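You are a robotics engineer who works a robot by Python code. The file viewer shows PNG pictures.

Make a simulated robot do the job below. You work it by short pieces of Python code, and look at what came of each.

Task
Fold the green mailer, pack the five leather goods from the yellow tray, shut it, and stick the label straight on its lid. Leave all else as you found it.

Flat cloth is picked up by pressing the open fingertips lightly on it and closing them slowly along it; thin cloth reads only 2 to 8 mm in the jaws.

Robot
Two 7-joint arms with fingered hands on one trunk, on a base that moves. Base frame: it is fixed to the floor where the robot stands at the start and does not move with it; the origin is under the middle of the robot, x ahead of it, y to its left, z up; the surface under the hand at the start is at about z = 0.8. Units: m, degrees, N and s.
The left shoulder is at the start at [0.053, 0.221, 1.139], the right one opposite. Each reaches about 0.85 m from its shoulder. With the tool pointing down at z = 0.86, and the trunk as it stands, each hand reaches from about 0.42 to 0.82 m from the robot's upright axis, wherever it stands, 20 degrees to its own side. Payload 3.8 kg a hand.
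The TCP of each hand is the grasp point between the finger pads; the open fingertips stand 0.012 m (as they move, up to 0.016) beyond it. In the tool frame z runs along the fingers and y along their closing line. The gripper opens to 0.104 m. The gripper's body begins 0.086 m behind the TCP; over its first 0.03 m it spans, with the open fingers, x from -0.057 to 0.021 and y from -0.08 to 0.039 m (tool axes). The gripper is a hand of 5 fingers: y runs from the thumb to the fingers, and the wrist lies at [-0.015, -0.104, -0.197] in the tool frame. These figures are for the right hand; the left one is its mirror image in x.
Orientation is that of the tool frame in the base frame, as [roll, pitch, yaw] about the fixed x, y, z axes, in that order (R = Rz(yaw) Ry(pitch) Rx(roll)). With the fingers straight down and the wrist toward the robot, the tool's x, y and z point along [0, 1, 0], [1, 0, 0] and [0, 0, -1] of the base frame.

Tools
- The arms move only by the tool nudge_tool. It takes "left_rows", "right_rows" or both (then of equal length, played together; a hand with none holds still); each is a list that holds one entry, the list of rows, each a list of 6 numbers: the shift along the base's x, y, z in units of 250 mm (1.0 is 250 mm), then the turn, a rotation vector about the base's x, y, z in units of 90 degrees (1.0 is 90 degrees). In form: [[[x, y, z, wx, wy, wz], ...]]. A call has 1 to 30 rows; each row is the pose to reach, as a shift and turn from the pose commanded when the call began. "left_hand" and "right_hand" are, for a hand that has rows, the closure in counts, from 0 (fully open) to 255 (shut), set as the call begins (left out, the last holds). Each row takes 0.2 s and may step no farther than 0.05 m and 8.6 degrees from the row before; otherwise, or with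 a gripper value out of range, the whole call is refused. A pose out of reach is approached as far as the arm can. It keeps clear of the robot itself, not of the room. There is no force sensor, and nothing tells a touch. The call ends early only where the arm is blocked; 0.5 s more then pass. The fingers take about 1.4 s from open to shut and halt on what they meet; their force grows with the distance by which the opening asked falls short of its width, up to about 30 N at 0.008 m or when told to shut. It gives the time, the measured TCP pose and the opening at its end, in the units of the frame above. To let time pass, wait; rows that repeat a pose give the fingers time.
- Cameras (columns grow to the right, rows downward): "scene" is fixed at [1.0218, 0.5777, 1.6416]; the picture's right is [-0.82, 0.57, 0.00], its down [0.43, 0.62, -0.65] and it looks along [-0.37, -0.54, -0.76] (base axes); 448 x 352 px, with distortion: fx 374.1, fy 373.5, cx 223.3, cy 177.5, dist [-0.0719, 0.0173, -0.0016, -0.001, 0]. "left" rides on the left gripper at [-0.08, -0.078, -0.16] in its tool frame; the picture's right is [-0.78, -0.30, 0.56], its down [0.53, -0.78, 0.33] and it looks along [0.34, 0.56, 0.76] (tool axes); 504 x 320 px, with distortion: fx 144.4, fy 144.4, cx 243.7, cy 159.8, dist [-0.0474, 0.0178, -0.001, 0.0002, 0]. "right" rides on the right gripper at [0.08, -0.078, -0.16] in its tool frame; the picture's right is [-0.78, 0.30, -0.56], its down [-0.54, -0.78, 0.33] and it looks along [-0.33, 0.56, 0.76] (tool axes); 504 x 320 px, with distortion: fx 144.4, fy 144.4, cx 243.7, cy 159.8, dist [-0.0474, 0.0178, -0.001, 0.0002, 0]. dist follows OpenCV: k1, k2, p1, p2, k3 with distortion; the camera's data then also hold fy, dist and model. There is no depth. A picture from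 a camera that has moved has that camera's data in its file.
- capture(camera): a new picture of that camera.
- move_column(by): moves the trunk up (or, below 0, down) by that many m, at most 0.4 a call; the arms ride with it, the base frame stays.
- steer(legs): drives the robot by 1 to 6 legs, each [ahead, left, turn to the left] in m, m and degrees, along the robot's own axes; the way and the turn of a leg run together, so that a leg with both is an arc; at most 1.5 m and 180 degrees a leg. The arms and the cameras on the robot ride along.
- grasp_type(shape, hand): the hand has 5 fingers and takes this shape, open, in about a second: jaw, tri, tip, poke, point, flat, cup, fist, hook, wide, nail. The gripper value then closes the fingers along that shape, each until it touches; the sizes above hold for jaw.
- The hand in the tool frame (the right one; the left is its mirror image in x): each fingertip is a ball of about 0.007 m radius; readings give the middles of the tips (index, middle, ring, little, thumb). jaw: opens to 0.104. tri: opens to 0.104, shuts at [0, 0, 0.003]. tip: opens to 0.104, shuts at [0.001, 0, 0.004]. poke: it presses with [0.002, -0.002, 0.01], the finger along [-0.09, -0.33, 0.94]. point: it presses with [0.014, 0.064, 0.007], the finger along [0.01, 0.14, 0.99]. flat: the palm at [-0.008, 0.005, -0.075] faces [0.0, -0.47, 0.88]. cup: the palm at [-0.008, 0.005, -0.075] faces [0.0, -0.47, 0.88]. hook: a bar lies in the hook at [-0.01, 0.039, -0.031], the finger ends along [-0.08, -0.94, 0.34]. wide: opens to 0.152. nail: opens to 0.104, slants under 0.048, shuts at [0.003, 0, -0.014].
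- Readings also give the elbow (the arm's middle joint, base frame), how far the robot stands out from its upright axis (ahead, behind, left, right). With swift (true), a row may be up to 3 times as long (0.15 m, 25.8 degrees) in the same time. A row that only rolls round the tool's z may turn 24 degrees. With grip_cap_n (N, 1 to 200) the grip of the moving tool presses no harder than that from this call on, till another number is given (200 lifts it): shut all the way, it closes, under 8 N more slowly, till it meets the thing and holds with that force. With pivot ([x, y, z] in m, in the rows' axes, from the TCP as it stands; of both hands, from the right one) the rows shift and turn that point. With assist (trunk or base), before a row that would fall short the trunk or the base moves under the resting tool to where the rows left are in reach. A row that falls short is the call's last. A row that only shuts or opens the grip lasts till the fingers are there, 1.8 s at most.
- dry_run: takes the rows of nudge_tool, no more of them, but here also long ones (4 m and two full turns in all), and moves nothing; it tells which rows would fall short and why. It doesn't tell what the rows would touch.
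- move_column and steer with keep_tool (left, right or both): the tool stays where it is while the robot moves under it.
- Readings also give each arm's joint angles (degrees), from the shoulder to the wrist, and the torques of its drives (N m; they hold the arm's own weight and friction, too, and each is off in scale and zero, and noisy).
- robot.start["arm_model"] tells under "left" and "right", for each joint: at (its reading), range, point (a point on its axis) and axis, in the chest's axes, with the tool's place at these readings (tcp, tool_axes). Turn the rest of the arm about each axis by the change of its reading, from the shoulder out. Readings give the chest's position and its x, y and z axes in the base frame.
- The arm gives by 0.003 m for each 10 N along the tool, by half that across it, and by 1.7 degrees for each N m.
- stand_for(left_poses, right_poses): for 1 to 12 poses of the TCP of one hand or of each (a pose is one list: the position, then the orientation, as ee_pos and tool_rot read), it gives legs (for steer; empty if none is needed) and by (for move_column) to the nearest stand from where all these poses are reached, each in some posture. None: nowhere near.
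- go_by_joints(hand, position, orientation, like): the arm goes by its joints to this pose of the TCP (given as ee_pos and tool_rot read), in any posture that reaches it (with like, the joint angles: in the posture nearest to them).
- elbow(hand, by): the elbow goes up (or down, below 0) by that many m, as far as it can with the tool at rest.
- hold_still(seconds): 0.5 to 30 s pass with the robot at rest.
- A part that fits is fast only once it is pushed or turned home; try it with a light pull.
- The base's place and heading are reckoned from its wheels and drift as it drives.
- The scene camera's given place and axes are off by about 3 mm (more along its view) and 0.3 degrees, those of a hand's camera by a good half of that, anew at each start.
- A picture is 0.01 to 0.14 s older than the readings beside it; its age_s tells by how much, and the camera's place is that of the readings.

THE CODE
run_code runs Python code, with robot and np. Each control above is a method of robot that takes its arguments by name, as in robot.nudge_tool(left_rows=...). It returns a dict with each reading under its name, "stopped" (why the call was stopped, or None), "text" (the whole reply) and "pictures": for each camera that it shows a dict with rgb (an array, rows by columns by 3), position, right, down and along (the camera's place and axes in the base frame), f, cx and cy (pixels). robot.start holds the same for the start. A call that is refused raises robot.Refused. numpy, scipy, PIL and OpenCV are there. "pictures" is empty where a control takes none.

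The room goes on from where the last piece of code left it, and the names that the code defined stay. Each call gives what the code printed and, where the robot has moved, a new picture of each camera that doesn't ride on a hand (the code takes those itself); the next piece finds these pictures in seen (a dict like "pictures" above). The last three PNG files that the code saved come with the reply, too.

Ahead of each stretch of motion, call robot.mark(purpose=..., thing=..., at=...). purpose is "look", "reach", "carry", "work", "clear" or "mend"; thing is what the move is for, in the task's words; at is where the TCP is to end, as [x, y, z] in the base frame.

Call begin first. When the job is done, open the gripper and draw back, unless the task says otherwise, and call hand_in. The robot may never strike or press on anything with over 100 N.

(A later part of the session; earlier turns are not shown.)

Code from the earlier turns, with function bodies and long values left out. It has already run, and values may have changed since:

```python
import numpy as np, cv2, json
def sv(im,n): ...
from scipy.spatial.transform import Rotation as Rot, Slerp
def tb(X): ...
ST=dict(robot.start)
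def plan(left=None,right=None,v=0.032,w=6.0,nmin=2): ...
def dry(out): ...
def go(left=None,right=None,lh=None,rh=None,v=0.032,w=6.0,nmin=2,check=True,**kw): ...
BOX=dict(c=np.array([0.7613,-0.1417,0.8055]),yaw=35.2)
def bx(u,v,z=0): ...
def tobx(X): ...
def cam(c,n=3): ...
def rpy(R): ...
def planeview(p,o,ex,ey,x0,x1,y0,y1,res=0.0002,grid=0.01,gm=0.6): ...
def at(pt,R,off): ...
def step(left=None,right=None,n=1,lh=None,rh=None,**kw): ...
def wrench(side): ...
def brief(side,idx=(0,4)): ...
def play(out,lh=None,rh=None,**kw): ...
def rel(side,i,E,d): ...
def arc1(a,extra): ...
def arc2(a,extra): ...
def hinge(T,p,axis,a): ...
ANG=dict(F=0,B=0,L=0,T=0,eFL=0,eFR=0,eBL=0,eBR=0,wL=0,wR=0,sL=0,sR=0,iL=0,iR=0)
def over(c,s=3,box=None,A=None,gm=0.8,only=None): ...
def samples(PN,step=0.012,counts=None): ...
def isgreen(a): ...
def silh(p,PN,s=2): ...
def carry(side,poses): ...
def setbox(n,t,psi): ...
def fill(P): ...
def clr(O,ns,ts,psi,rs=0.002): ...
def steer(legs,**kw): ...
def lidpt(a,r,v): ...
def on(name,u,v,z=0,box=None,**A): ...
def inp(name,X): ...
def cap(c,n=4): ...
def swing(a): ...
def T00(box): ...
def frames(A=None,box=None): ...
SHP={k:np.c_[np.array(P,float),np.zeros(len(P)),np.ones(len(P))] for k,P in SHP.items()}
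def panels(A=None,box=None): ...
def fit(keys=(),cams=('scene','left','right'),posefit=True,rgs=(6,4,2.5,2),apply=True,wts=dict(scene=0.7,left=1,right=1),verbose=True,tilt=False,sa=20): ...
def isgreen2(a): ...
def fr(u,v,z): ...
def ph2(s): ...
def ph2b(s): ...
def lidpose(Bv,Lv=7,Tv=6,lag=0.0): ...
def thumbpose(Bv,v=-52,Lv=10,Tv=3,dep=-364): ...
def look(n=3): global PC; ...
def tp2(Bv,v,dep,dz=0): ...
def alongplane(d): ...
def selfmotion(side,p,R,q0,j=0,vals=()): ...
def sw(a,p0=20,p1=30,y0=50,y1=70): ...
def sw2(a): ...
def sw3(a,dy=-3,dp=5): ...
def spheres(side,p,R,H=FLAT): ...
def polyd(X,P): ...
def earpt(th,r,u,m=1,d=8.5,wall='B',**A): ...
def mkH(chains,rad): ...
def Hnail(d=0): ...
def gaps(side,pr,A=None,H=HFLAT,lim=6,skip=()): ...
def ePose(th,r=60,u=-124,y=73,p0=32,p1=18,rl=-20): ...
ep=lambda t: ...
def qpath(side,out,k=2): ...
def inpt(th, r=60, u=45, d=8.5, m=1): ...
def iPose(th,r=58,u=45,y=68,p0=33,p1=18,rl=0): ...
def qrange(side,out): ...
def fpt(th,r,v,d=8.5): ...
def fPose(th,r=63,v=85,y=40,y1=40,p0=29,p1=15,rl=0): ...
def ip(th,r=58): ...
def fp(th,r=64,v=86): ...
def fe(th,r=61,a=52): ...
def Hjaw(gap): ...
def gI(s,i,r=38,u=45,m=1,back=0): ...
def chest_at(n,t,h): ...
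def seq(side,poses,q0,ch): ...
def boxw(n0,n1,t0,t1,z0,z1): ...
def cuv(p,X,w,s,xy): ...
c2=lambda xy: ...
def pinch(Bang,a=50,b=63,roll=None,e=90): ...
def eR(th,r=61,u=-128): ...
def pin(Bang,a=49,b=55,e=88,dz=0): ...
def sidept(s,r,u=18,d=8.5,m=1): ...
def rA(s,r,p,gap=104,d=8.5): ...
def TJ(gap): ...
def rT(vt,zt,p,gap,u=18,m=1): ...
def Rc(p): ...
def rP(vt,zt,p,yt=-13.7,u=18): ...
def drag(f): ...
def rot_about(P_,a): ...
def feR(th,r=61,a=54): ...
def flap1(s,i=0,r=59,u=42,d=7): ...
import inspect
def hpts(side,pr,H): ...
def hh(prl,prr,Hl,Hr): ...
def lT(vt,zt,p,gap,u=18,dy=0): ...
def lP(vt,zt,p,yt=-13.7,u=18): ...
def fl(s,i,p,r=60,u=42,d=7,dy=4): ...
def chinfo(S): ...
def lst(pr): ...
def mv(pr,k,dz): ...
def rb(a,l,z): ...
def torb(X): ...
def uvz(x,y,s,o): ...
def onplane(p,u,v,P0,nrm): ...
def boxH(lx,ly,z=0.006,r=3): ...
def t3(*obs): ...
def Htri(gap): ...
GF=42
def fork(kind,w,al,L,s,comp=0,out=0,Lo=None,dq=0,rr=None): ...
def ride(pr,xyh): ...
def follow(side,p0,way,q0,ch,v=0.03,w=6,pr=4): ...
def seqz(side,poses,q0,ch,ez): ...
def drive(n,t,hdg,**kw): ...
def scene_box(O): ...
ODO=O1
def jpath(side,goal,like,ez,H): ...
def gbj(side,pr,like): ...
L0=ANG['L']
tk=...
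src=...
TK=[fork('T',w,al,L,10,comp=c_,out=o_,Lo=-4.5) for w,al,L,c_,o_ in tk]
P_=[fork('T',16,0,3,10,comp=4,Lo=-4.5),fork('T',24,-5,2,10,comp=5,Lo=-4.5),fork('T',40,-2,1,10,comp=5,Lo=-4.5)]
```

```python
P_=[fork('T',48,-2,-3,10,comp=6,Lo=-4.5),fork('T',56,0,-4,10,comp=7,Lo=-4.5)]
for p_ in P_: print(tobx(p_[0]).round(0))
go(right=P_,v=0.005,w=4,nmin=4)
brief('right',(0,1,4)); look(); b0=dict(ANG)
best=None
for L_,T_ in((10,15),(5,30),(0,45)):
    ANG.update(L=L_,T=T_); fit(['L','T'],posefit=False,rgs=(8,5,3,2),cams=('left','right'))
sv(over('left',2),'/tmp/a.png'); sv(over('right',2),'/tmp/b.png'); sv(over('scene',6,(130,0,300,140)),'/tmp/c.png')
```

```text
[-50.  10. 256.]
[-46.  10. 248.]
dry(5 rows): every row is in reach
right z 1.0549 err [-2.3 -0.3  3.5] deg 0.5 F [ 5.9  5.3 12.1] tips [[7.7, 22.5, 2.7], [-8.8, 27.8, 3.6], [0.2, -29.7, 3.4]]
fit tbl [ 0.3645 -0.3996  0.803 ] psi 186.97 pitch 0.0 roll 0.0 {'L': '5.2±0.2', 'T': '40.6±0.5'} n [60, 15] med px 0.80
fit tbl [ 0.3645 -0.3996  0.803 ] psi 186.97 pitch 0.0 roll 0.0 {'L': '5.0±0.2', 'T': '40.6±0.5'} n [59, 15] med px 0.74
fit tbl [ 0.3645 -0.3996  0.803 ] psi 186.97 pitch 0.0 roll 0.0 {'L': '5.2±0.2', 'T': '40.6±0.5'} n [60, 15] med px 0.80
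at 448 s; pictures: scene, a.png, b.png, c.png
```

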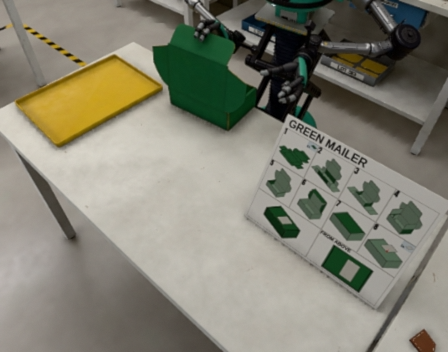

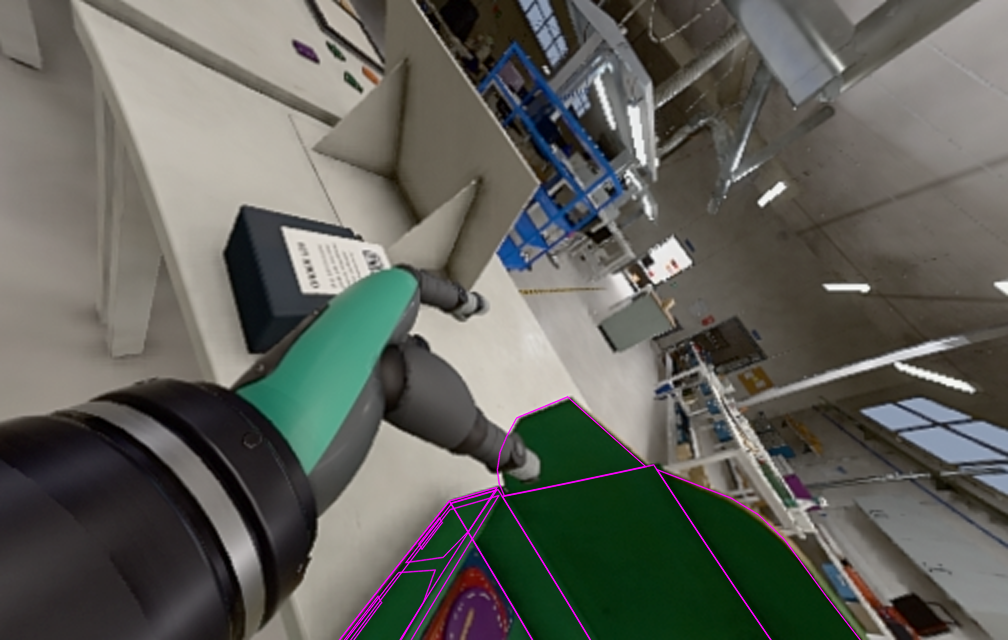

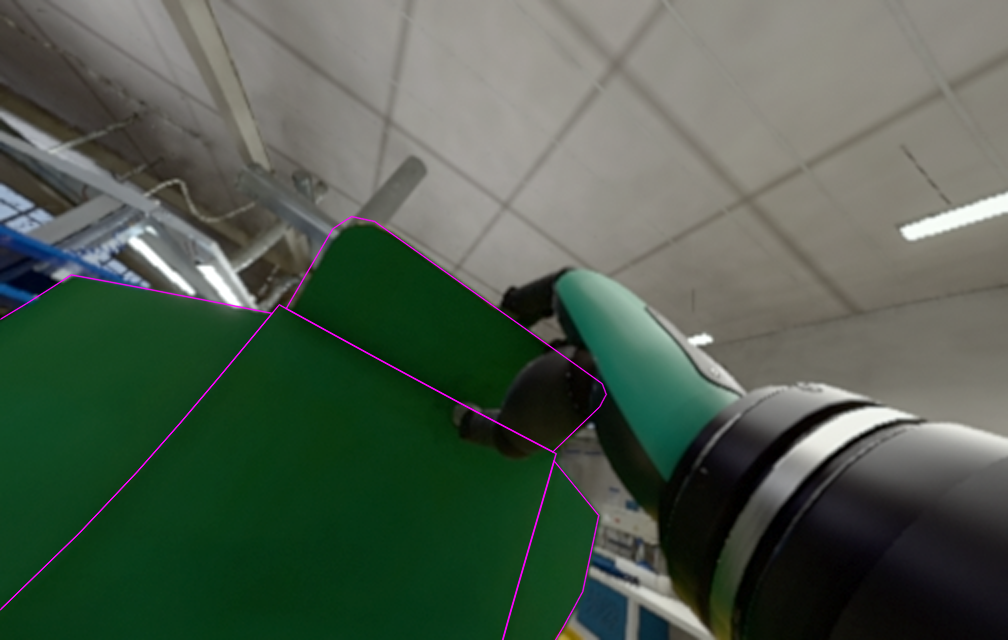

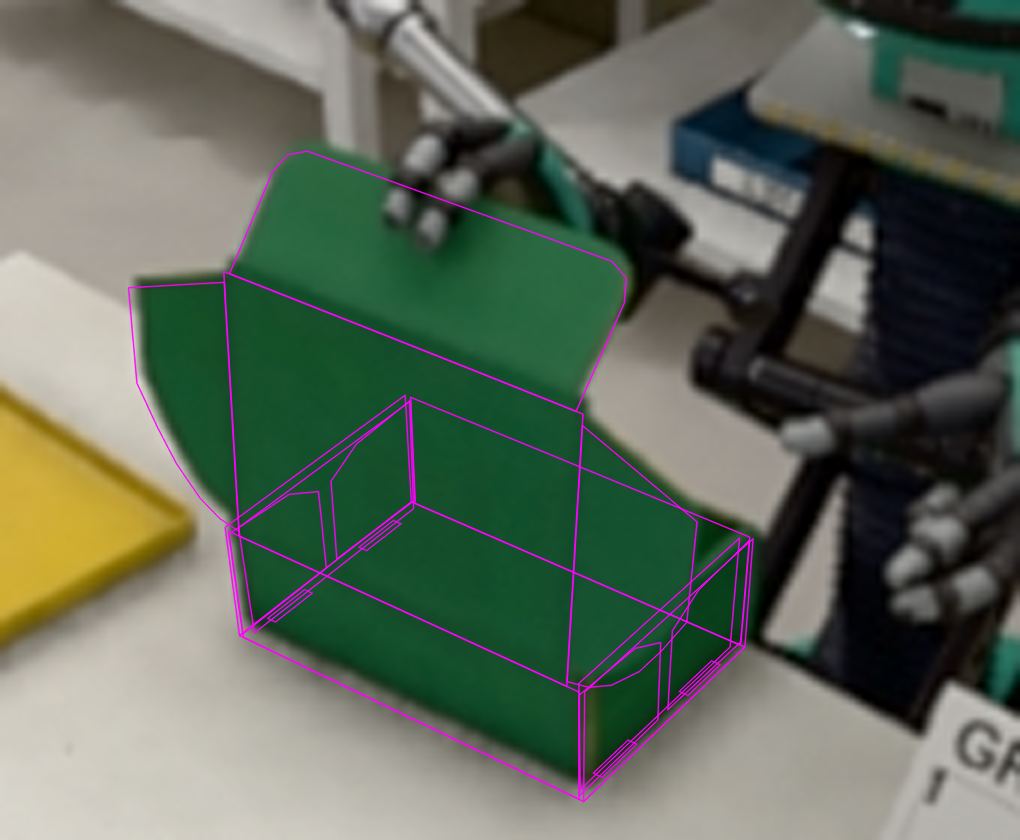

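```python
P_=[fork('T',68,6,2,10,Lo=-4.5,rr=44),fork('T',88,13,1,10,Lo=-4.5,rr=43),fork('T',110,19,0,10,Lo=-4.5,rr=42)]
for p_,T_ in zip(P_,(64,84,105)): print(tobx(p_[0]).round(0),gaps('right',p_,dict(ANG,T=T_,L=1),H=Htri(GF),lim=20))
go(right=P_,v=0.009,w=4,nmin=4)
brief('right',(0,1,4)); look()
ANG.update(L=1,T=100); fit(['L','T'],posefit=False,rgs=(8,5,3,2),cams=('left','right'))
sv(over('left',2),'/tmp/a.png'); sv(over('right',2),'/tmp/b.png'); sv(over('scene',6,(130,0,300,140)),'/tmp/c.png')
```

```text
[-31.  10. 233.] {'T': '-2@i2.0'}
[-26.  10. 221.] {'T': '1@m3.0'}
[-26.  10. 207.] {'T': '0@m3.0'}
dry(7 rows): every row is in reach
right z 1.0138 err [-2.4 -0.6  4. ] deg 0.8 F [ 2.6 -0.4 13.7] tips [[7.6, 24.3, 4.5], [-8.9, 24.9, 4.2], [0.2, -29.7, 3.4]]
fit tbl [ 0.3645 -0.3996  0.803 ] psi 186.97 pitch 0.0 roll 0.0 {'L': '0.1±0.3', 'T': '104.1±0.8'} n [75, 27] med px 0.81
at 450 s; pictures: scene, a.png, b.png, c.png
```

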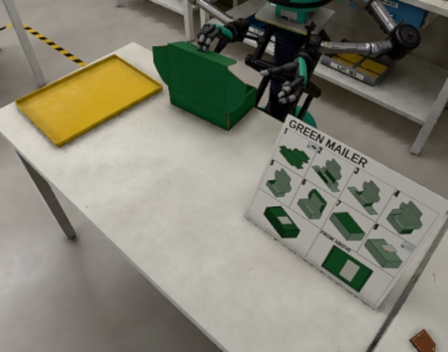

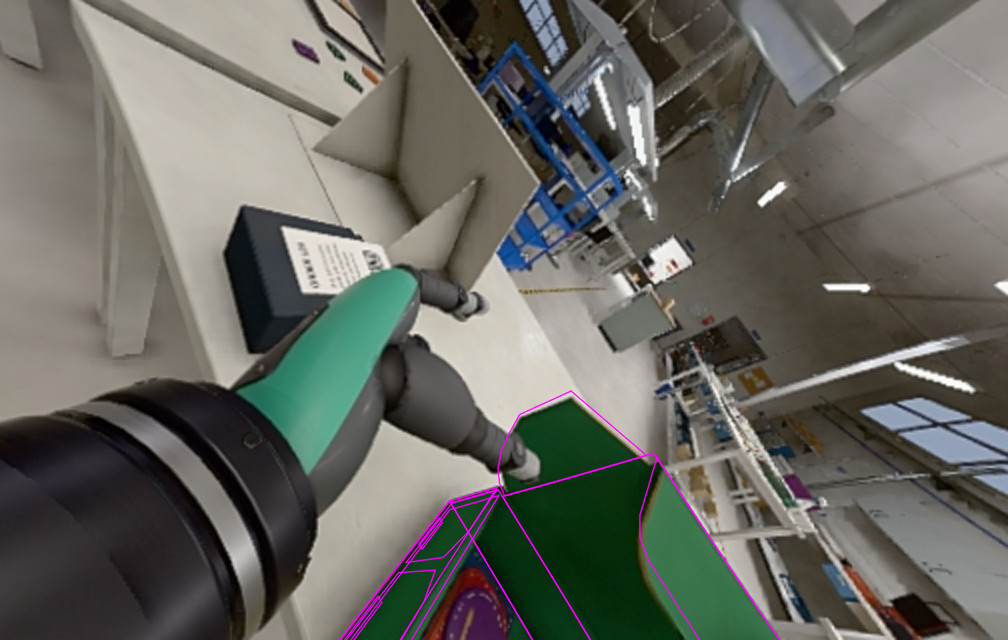

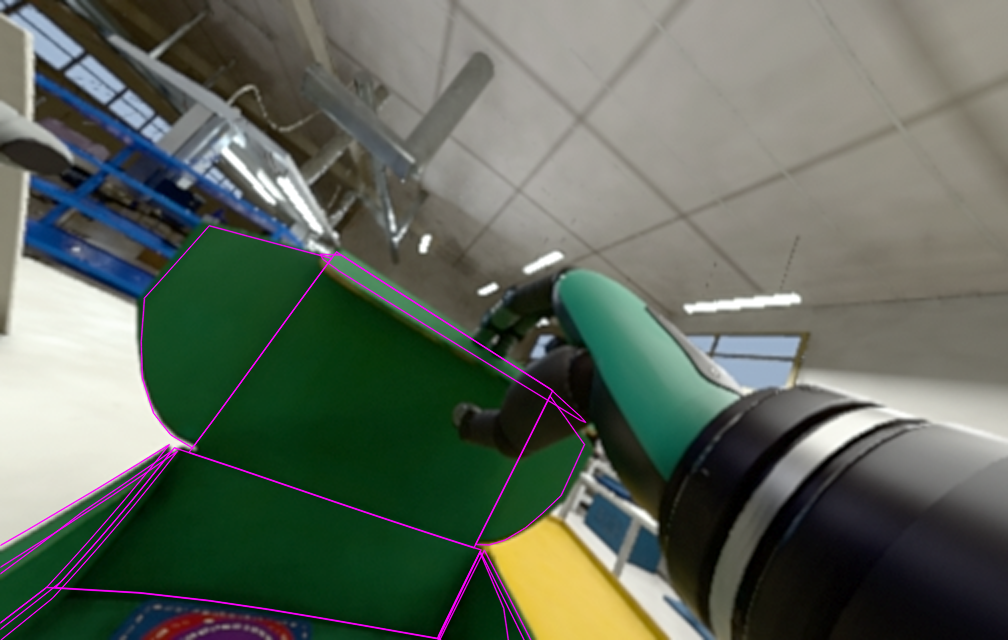

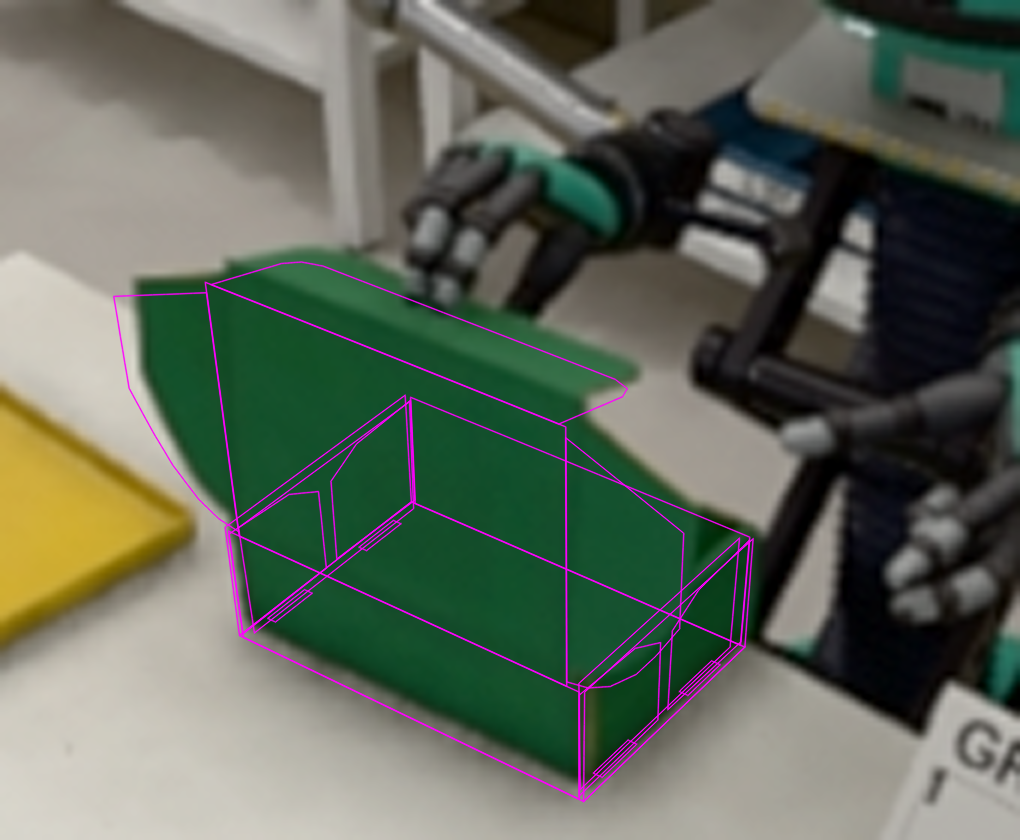

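```python
P_=[fork('T',128,22,-1,10,Lo=-4.5,rr=40),fork('T',145,23,-2,10,Lo=-4.5,rr=39),fork('T',158,23,-2,10,Lo=-4.5,rr=39)]
for p_,T_ in zip(P_,(122,138,150)): print(tobx(p_[0]).round(0),gaps('right',p_,dict(ANG,T=T_,L=0),H=Htri(GF),lim=20))
go(right=P_,v=0.008,w=4,nmin=4)
brief('right',(0,1,4)); look()
ANG.update(L=1,T=148); fit(['L'],posefit=False,rgs=(8,5,3,2),cams=('left',))
sv(over('left',2),'/tmp/a.png'); sv(over('right',2),'/tmp/b.png'); sv(over('scene',6,(130,0,300,140)),'/tmp/c.png')
```

```text
[-33.  10. 197.] {'T': '-1@m3.0'}
[-42.  10. 188.] {'L': '17@m3.0', 'T': '-4@m3.0'}
[-49.  10. 182.] {'L': '11@m3.0', 'T': '-6@m3.0'}
dry(6 rows): every row is in reach
right z 0.9884 err [-1.7 -1.1  3.6] deg 0.4 F [ 2.3 -0.  16.2] tips [[7.6, 26.8, 5.2], [-8.5, 27.0, 3.5], [0.2, -29.7, 3.4]]
fit tbl [ 0.3645 -0.3996  0.803 ] psi 186.97 pitch 0.0 roll 0.0 {'L': '-15.6±0.6'} n [71] med px 1.47
at 452 s; pictures: scene, a.png, b.png, c.png
```

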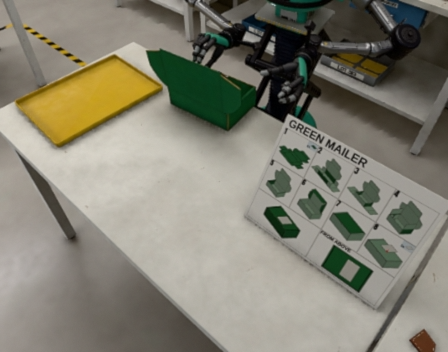

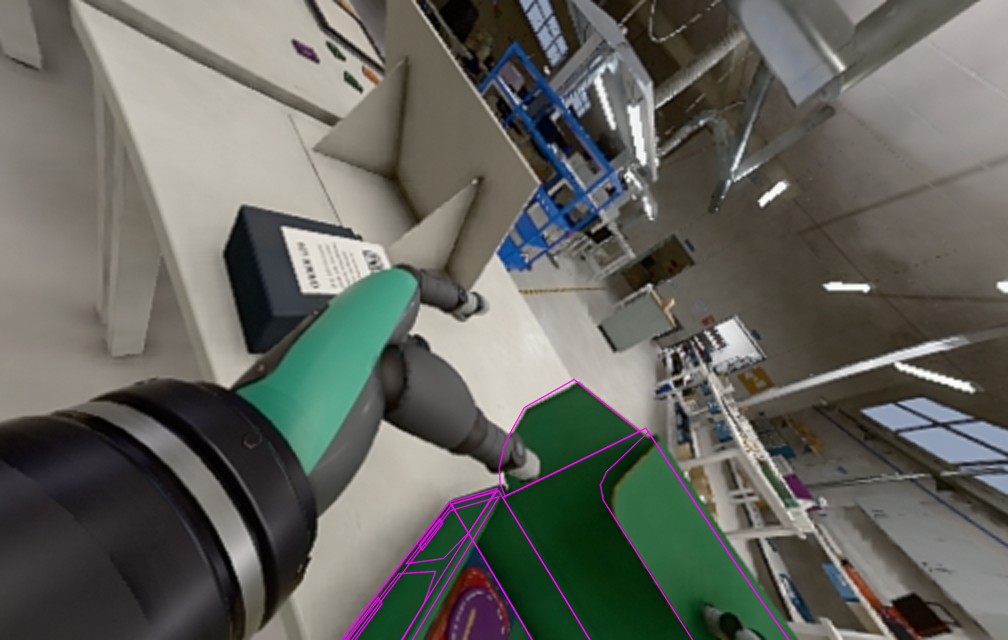

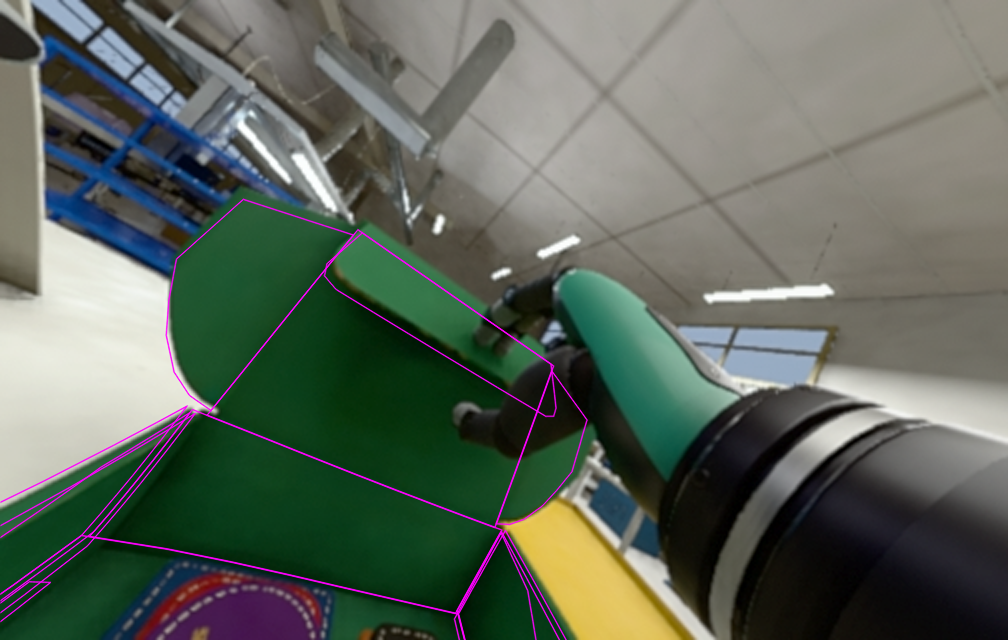

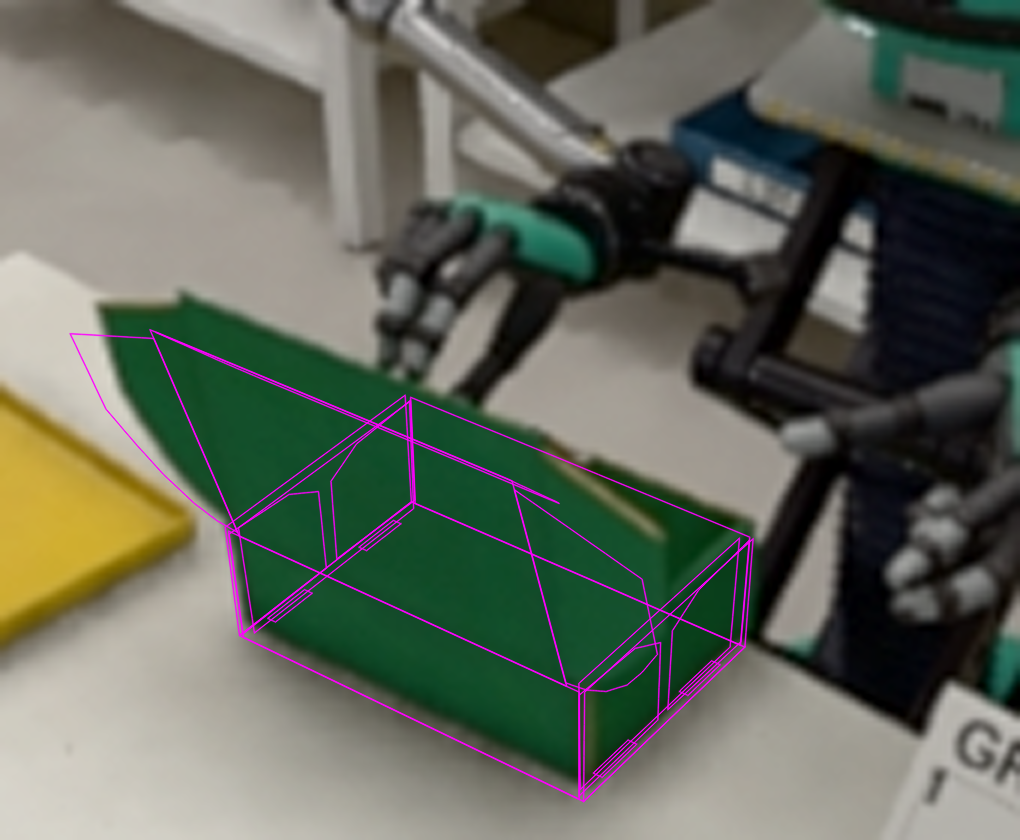

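```python
def wf(kind,w,al,gap,L,a=112,comp=0,out=0,Lo=-10,s=15,rr=None,dq=0):
    F=frames({**ANG,'L':L})['L']; Fo=frames({**ANG,'L':Lo})['L']; m=1 if kind=='L' else -1
    c=np.array([-158-a,113*m,0.]); ph=np.array([0,m,0.]); qh=np.array([0,0,1.]); A_=np.radians(al); wr=np.radians(w)
    Ro=Fo[:3,:3]/np.linalg.norm(Fo[:3,0]); y=Ro@(np.cos(A_)*ph-np.sin(A_)*qh); z=Ro@(-np.sin(A_)*ph-np.cos(A_)*qh); R=np.c_[np.cross(y,z),y,z]
    d=np.cos(wr)*ph+np.sin(wr)*qh; nn=-np.sin(wr)*ph+np.cos(wr)*qh; yt=gap/2+7.3; k=gap/104; sg=np.arctan((11*(1-k)-2*k)/20.5)
    if rr is None: P=c+69*d; off=np.array([0,yt+s*np.sin(sg)-7.7*np.cos(sg),4-s*np.cos(sg)-7.7*np.sin(sg)])
    else: P=c+rr*d-8.5*nn; off=np.array([0,yt,4.0])
    return at((F@np.r_[P+(out-comp)*ph+dq*qh,1])[:3],R,off/1000)
ANG.update(L=-4,T=62)
print(ST['right_joint angles'],ST['right_elbow'],ST['left_joint angles'],ST['left_elbow'])
ease=[fork('T',125,22,-3,10,Lo=-4.5,rr=48),fork('T',95,22,-3,10,Lo=-4.5,rr=52),fork('T',70,22,-3,10,Lo=-4.5,rr=62)]
pre=wf('L',0,32,42,-4,out=32)
mid=Rot.from_matrix(ease[-1][1])*Rot.from_rotvec((Rot.from_matrix(ease[-1][1]).inv()*Rot.from_matrix(pre[1])).as_rotvec()*0.45)
wayR=ease+[(bx(25,25,248),ease[-1][1]),(bx(35,130,220),mid.as_matrix()),(bx(-20,205,195),pre[1]),pre]
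o=plan(right=wayR,v=0.035,w=7.5)
print([(i,g_) for i,g_ in ((i,gaps('right',p_,H=Htri(42),lim=12)) for i,p_ in enumerate(o['right'])) if g_]); dry(o)
WS=[(0,30,42,-4,0,4,None),(8,17,42,-4,1,0,None),(19,12,30,-3,2,0,None),(28,11,20,-2,2,0,None),(38,10,12,-1,2,0,None),(55,14,12,0,2,0,54),(72,22,26,2,2,0,52),(92,30,42,4,2,0,48)]
for w,al,gp_,L,c_,o_,rr in WS:
    pr=wf('L',w,al,gp_,L,comp=c_,out=o_,rr=rr); print(w,tobx(pr[0]).round(0),'wrist',tobx(pr[0]+pr[1]@[-.015,-.104,-.197]).round(0),gaps('right',pr,dict(ANG,L=L,wL=w,wR=w),H=Htri(gp_),lim=15))
```

```text
[87.5, 27.3, -104.7, 106.6, -26.4, -86.3, 106.5] [0.3348, -0.7029, 1.0822] [25.7, 62.0, -33.7, 126.7, -13.3, -55.9, 165.2] [-0.138, -0.0233, 1.0034]
[(1, {'T': '6@m2.0'}), (2, {'T': '-4@m3.0'}), (18, {'wL': '9@t3.0'})]
dry(19 rows): every row is in reach
0 [-90. 158. 188.] wrist [132. 167. 214.] {'wL': '3@m2.5'}
8 [-86. 153. 188.] wrist [131. 111. 213.] {'L': '9@t3.0', 'wL': '-1@m2.2'}
19 [-75. 154. 188.] wrist [138.  93. 212.] {'wL': '-2@m2.2'}
28 [-65. 154. 188.] wrist [148.  89. 212.] {'wL': '-2@m2.2'}
38 [-53. 151. 187.] wrist [158.  83. 211.] {'wL': '-2@m2.2'}
55 [-37. 137. 190.] wrist [178.  84. 214.] {'wL': '-1@m3.0'}
72 [-22. 118. 189.] wrist [199.  95. 214.] {'wL': '-1@m3.0'}
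92 [-10.  95. 188.] wrist [211. 104. 214.] {'wL': '-1@i3.0'}
at 452 s; pictures: scene
```

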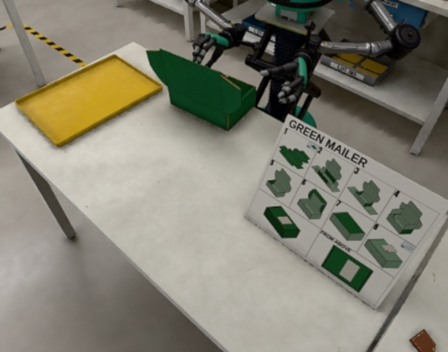

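```python
robot.mark(purpose='clear',thing='green mailer: lid tuck',at=list(map(float,ease[-1][0])))
go(right=ease,v=0.016,check=False)
preL=wf('R',0,30,42,-4,out=34,dq=22); preR=wf('L',0,30,42,-4,out=34,dq=22)
robot.mark(purpose='reach',thing='green mailer: lid wings',at=list(map(float,preR[0])))
go(right=[(bx(25,25,250),ease[-1][1]),(bx(35,130,220),mid.as_matrix()),(bx(-15,200,195),preR[1]),preR],left=[preL],lh=152,rh=152,v=0.035,w=7.5)
brief('right',(0,1,4)); brief('left',(0,1,4)); print(ST['right_joint angles'],ST['left_joint angles'])
look(); b0=dict(BOX)
fit(['L','T'],rgs=(10,6,4,2),sa=10)
fit(['L','T','wL','wR'],rgs=(4,2.5,2),sa=3)
sv(over('left',3),'/tmp/a.png'); sv(over('right',3),'/tmp/b.png'); sv(over('scene',6,(130,0,300,140)),'/tmp/c.png')
```

```text
dry(17 rows): every row is in reach
right z 0.9917 err [-1.6 -1.2 -1. ] deg 0.3 F [-4.  -8.6 17.1] tips [[8.3, 27.7, 4.4], [-8.1, 27.8, 3.7], [0.2, -29.7, 3.4]]
left z 0.9928 err [-1.  -0.3  0.1] deg 0.3 F [-9.4  3.2 16.2] tips [[-8.8, 27.7, 3.5], [9.6, 28.5, 4.5], [0.3, -28.8, 3.0]]
[42.2, 50.9, -47.9, 117.6, -14.4, -62.1, 162.8] [30.6, 40.7, -32.0, 116.1, -15.1, -56.1, 148.9]
fit tbl [ 0.3737 -0.401   0.803 ] psi 185.54 pitch 0.0 roll 0.0 {'L': '-2.9±0.4', 'T': '73.0±0.6'} n [58, 38, 65] med px 1.15
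fit tbl [ 0.3618 -0.4079  0.803 ] psi 187.40 pitch 0.0 roll 0.0 {'L': '-10.9±0.6', 'T': '82.0±0.7', 'wL': '13.7±1.0', 'wR': '-2.5±2.0'} n [71, 23, 66] med px 0.79
at 458 s; pictures: scene, a.png, b.png, c.png
```

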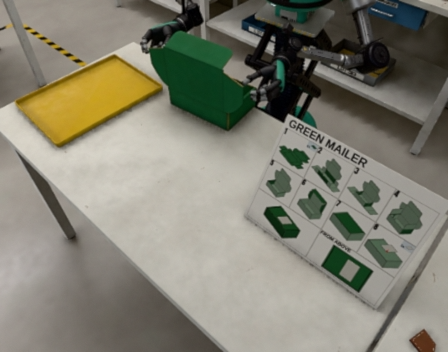

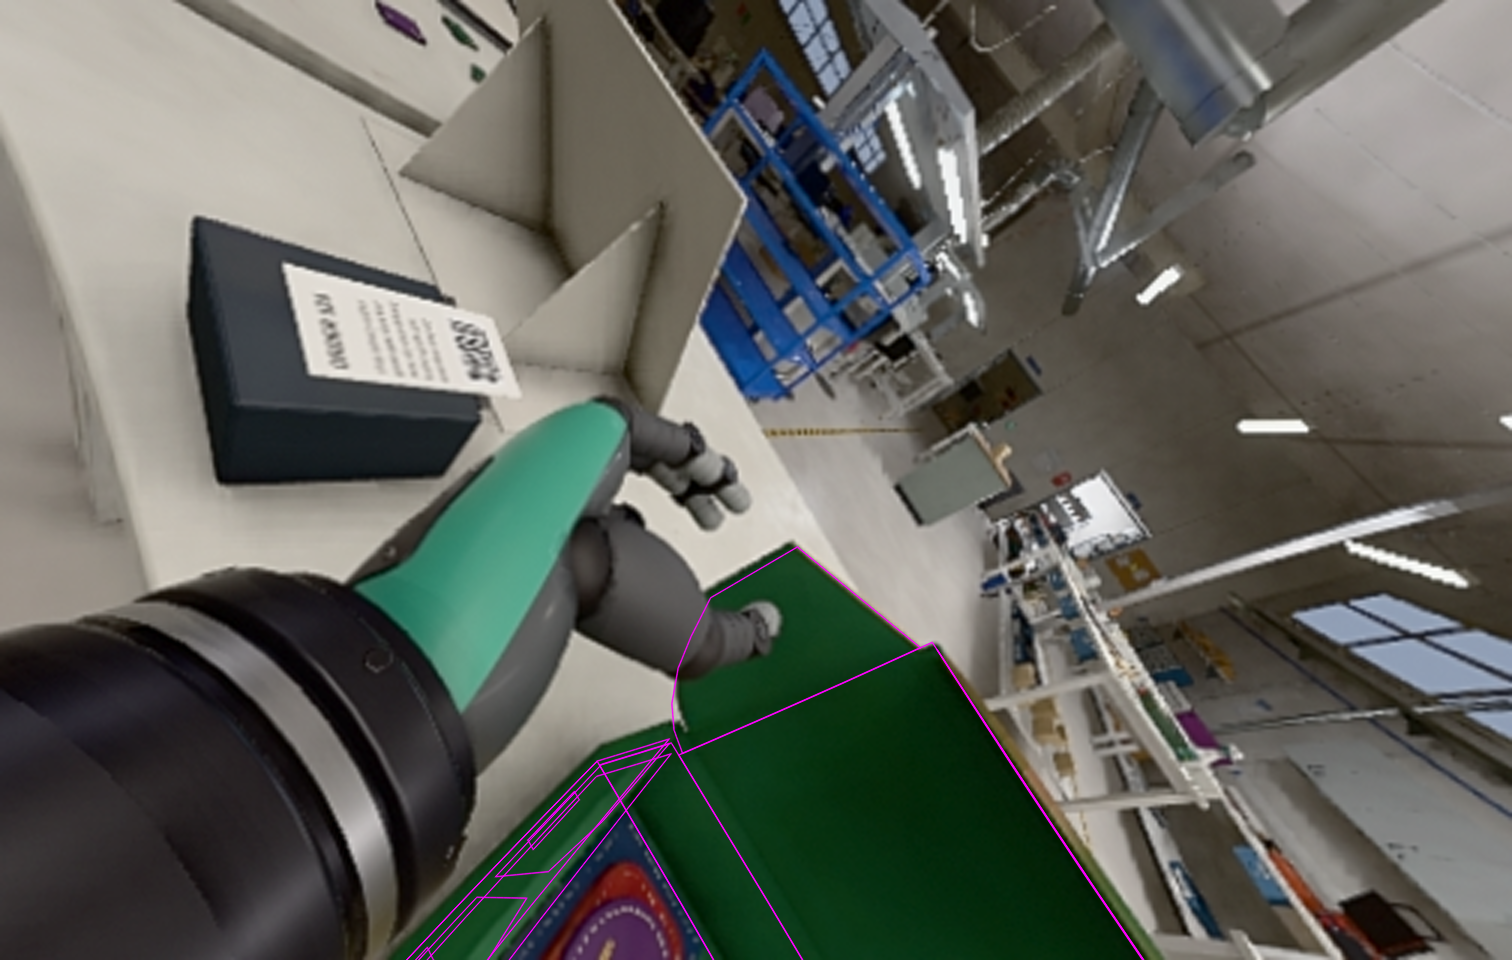

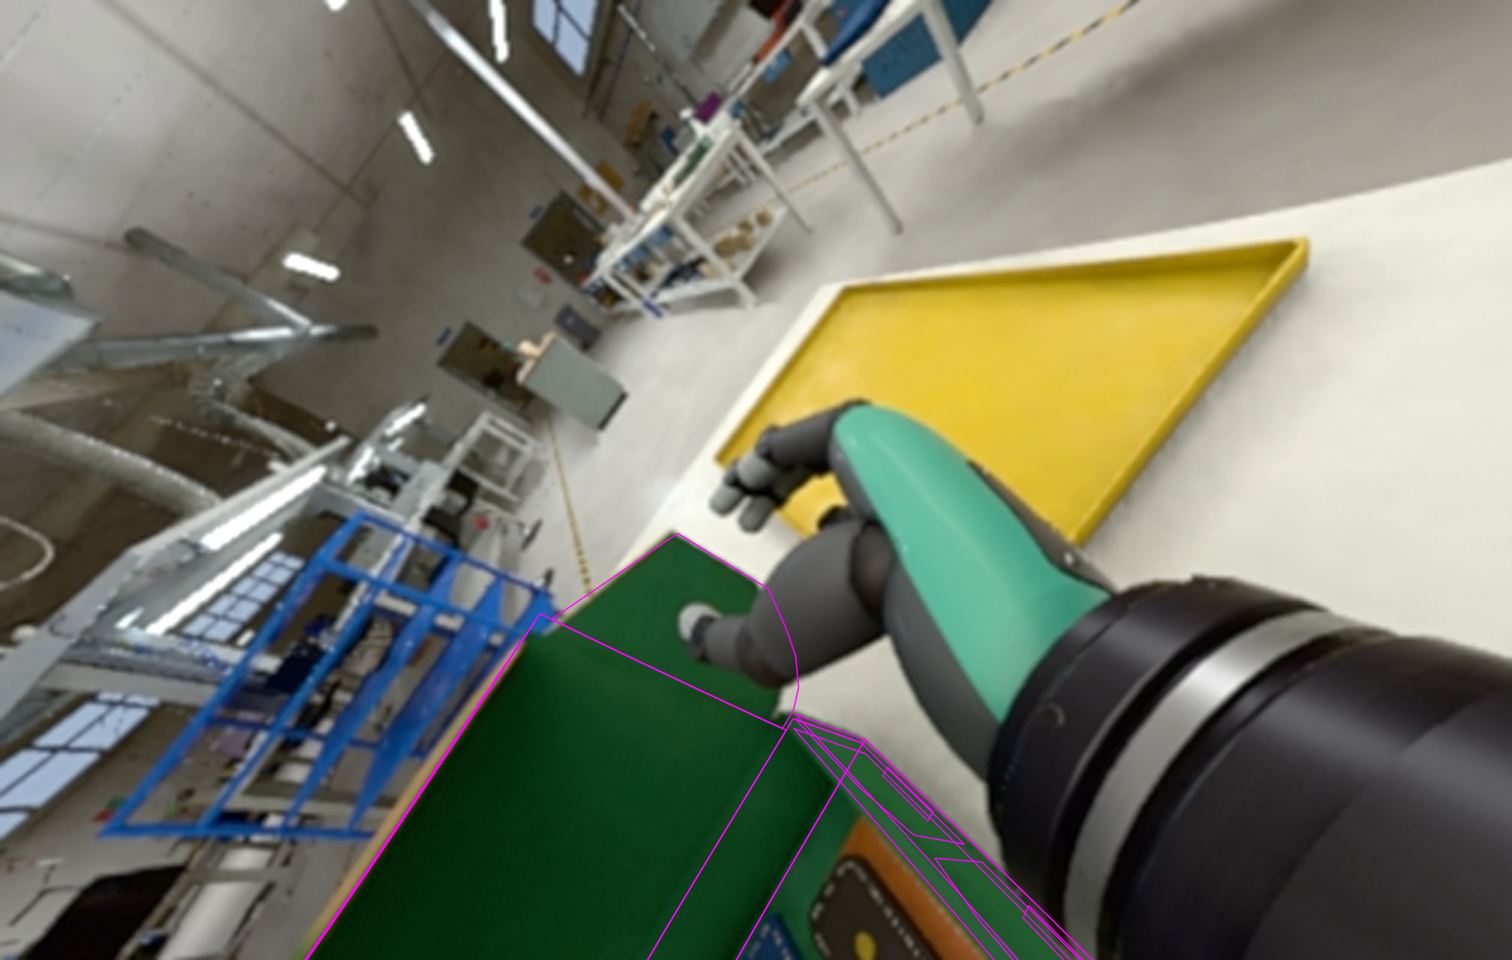

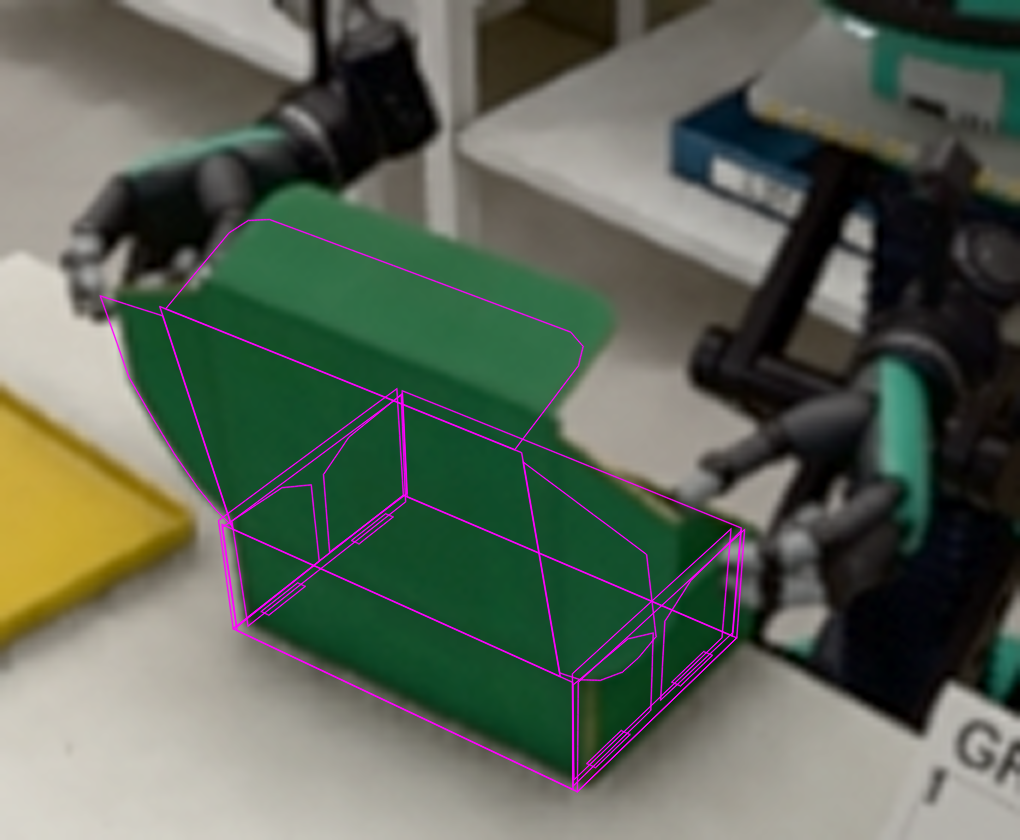

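```python
BOX.update(b0); ANG.update(L=-3,T=70,wL=-1,wR=-1.5)
fit(['L','T'],cams=('scene',),rgs=(6,4,3,2),sa=6); d=BOX['c']-b0['c']; print(d); 
ODO=ODO+np.r_[d[:2],0]; print(ODO); BOX.update(b0); look()
fit(['L','T'],cams=('scene',),rgs=(4,3,2),sa=6); BOX.update(b0)
A1=dict(ANG)
for c,k in (('left','wR'),('right','wL')):
    BOX.update(b0); ANG.update(A1); fit([],cams=(c,),rgs=(4,3,2))
BOX.update(b0); ANG.update(A1)
sv(over('left',5,(170,140,380,320)),'/tmp/a.png'); sv(over('right',5,(130,140,340,320)),'/tmp/b.png'); sv(over('scene',6,(130,0,300,140)),'/tmp/c.png')
```

```text
fit tbl [ 0.3564 -0.4063  0.803 ] psi 187.19 pitch 0.0 roll 0.0 {'L': '-2.4±0.5', 'T': '70.1±1.5'} n [78] med px 0.20
[-0.0064 -0.0084  0.    ]
[ 0.0035 -0.009  -0.2241]
fit tbl [ 0.3644 -0.399   0.803 ] psi 187.23 pitch 0.0 roll 0.0 {'L': '-2.6±0.5', 'T': '69.6±1.4'} n [80] med px 0.20
fit tbl [ 0.3733 -0.3996  0.803 ] psi 187.70 pitch 0.0 roll 0.0 {} n [48] med px 0.34
fit tbl [ 0.3676 -0.4073  0.803 ] psi 188.26 pitch 0.0 roll 0.0 {} n [56] med px 0.48
at 458 s; pictures: a.png, b.png, c.png
```

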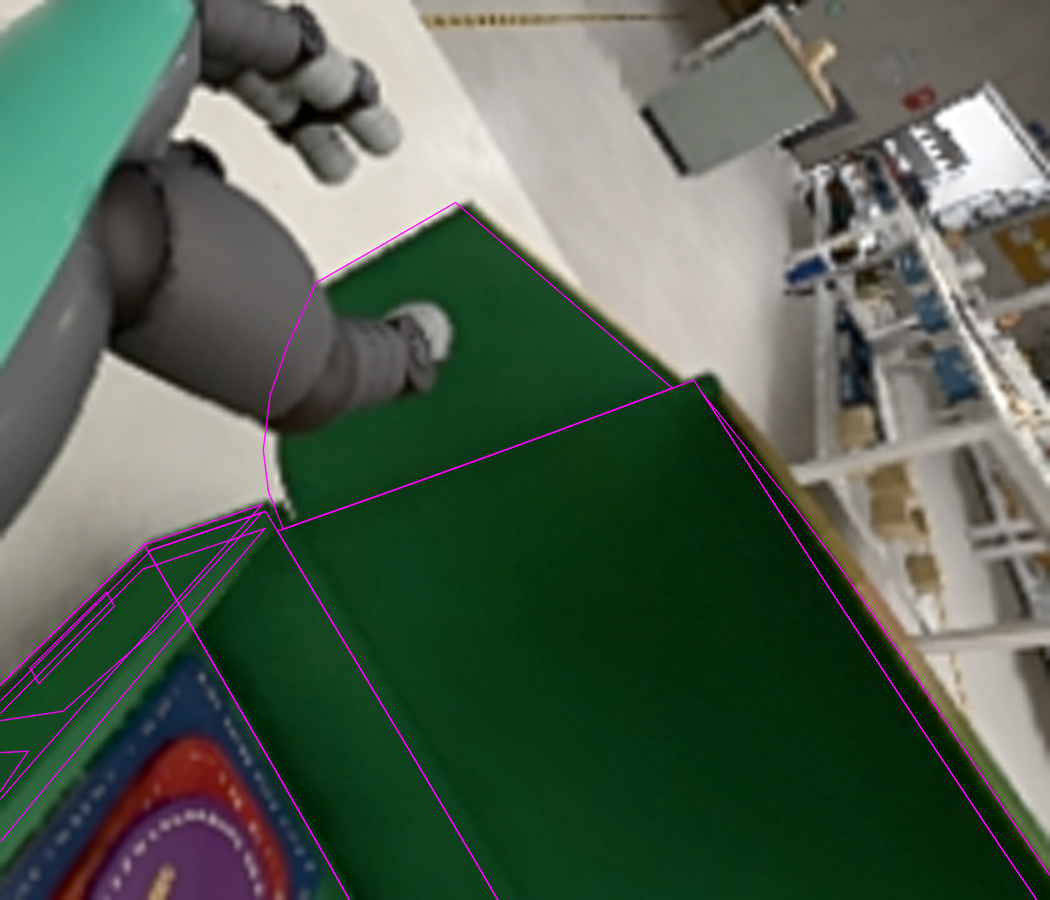

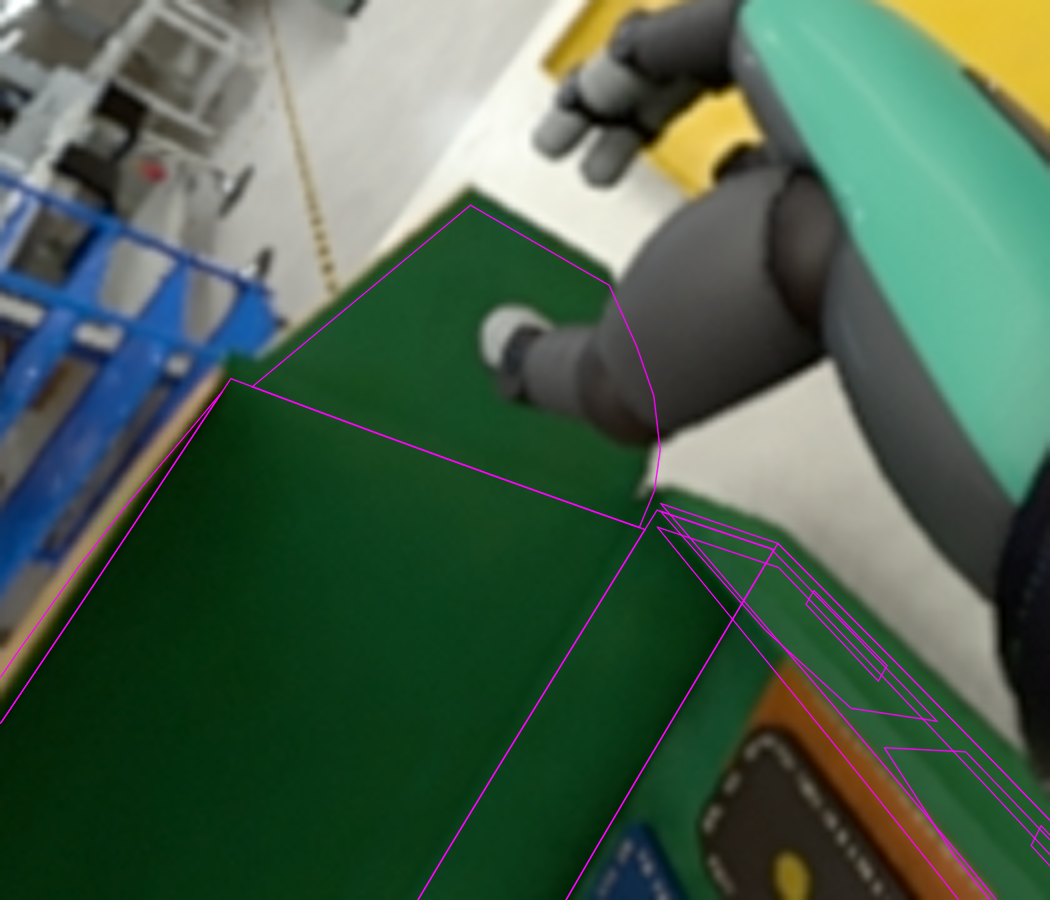

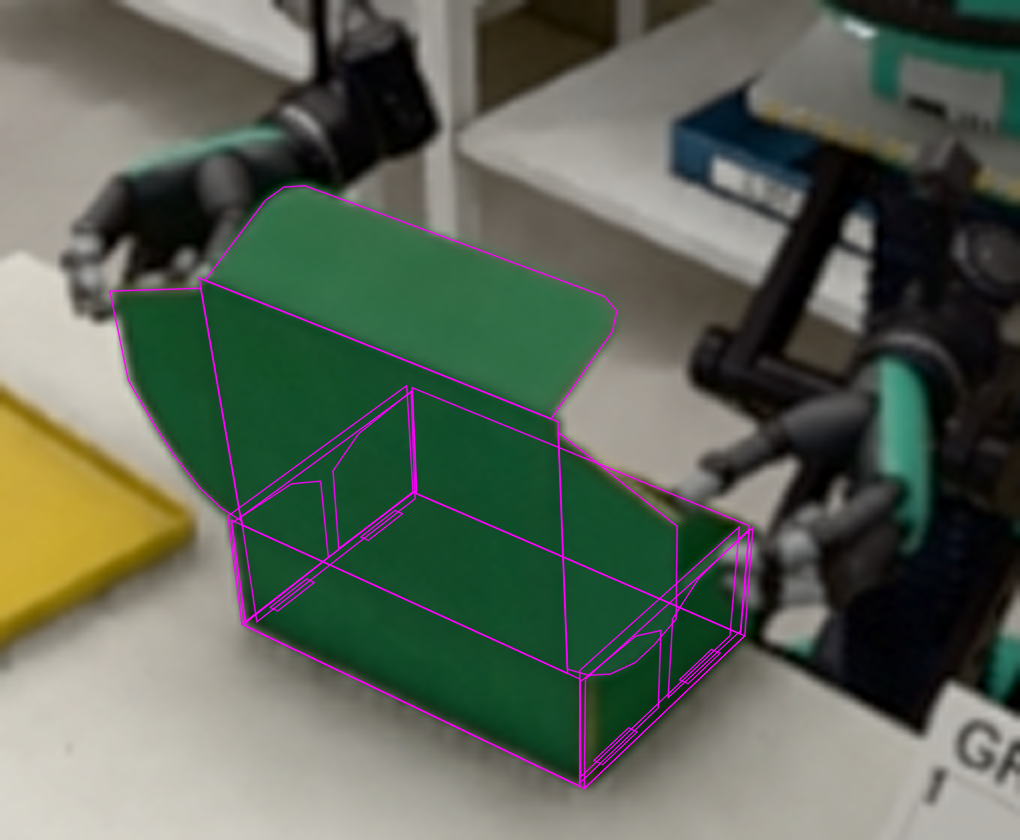

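```python
frames0=frames
def Tr(x,y,z): M=np.eye(4); M[:3,3]=[x,y,z]; return M
DL=3.5; DV=2.0
def frames(A=None,box=None):
    A=A or ANG; box=box or BOX; T0=T00(box); o=dict(base=T0)
    o['F']=hinge(T0,(82,0,0),(0,-1,0),A['F']);o['B']=hinge(T0,(-82,0,0),(0,1,0),A['B']);o['L']=hinge(o['B']@Tr(-DL,0,0),(-158,0,0),(0,1,0),A['L']);o['T']=hinge(o['L'],(-316,0,0),(0,1,0),A['T'])
    for s,m in(('L',1),('R',-1)):
        Tv=Tr(0,m*DV,0)
        o['eF'+s]=hinge(o['F']@Tv,(0,121*m,0),(m,0,0),A['eF'+s]);o['eB'+s]=hinge(o['B']@Tv,(0,121*m,0),(m,0,0),A['eB'+s]);o['w'+s]=hinge(o['L']@Tv,(0,113*m,0),(m,0,0),A['w'+s])
        o['s'+s]=hinge(T0@Tv@Tr(0,m*0.7,0),(0,124*m,0),(m,0,0),A['s'+s]);o['i'+s]=hinge(hinge(o['s'+s],(0,201*m,0),(m,0,0),A['i'+s]/2),(0,207.5*m,0),(m,0,0),A['i'+s]/2)
    return o
SHP0={k:v.copy() for k,v in SHP.items()}
for k in ('L','T','F','B','base'): SHP[k][:,1]+=np.sign(SHP[k][:,1])*DV*(np.abs(SHP[k][:,1])>60)
SHP['B'][:,0]-=DL*(SHP['B'][:,0]<-150)
exec(inspect.getsource(wf).replace('113*m','115*m'))
print(frames()['L'][:3,:3])
# check on earlier views of this stand (box unmoved)
for k,A_ in ((-8,None),):
    pass
BOX.update(b0); BOX['c']=bx(0,2.7); b1=dict(BOX)
for cs in (('left','right'),('scene',),('left',),('right',)):
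    BOX.update(b1); ANG.update(A1); fit(['L'],cams=cs,rgs=(3,2,2),sa=2)
BOX.update(b1); ANG.update(A1)
sv(over('left',5,(170,140,380,320)),'/tmp/a.png'); sv(over('right',5,(130,140,340,320)),'/tmp/b.png'); sv(over('scene',6,(130,0,300,140)),'/tmp/c.png')
```

```text
[[-0.0001  0.0003 -0.0009]
 [-0.     -0.0009 -0.0003]
 [-0.001   0.      0.0001]]
fit tbl [ 0.3751 -0.4018  0.803 ] psi 186.89 pitch 0.0 roll 0.0 {'L': '1.2±0.2'} n [47, 64] med px 0.58
fit tbl [ 0.3642 -0.3969  0.803 ] psi 187.14 pitch 0.0 roll 0.0 {'L': '-4.3±0.5'} n [75] med px 0.25
fit tbl [ 0.3848 -0.4065  0.803 ] psi 192.58 pitch 0.0 roll 0.0 {'L': '-0.4±0.3'} n [50] med px 0.65
fit tbl [ 0.3723 -0.4035  0.803 ] psi 187.27 pitch 0.0 roll 0.0 {'L': '0.9±0.2'} n [63] med px 0.50
at 458 s; pictures: a.png, b.png, c.png
```

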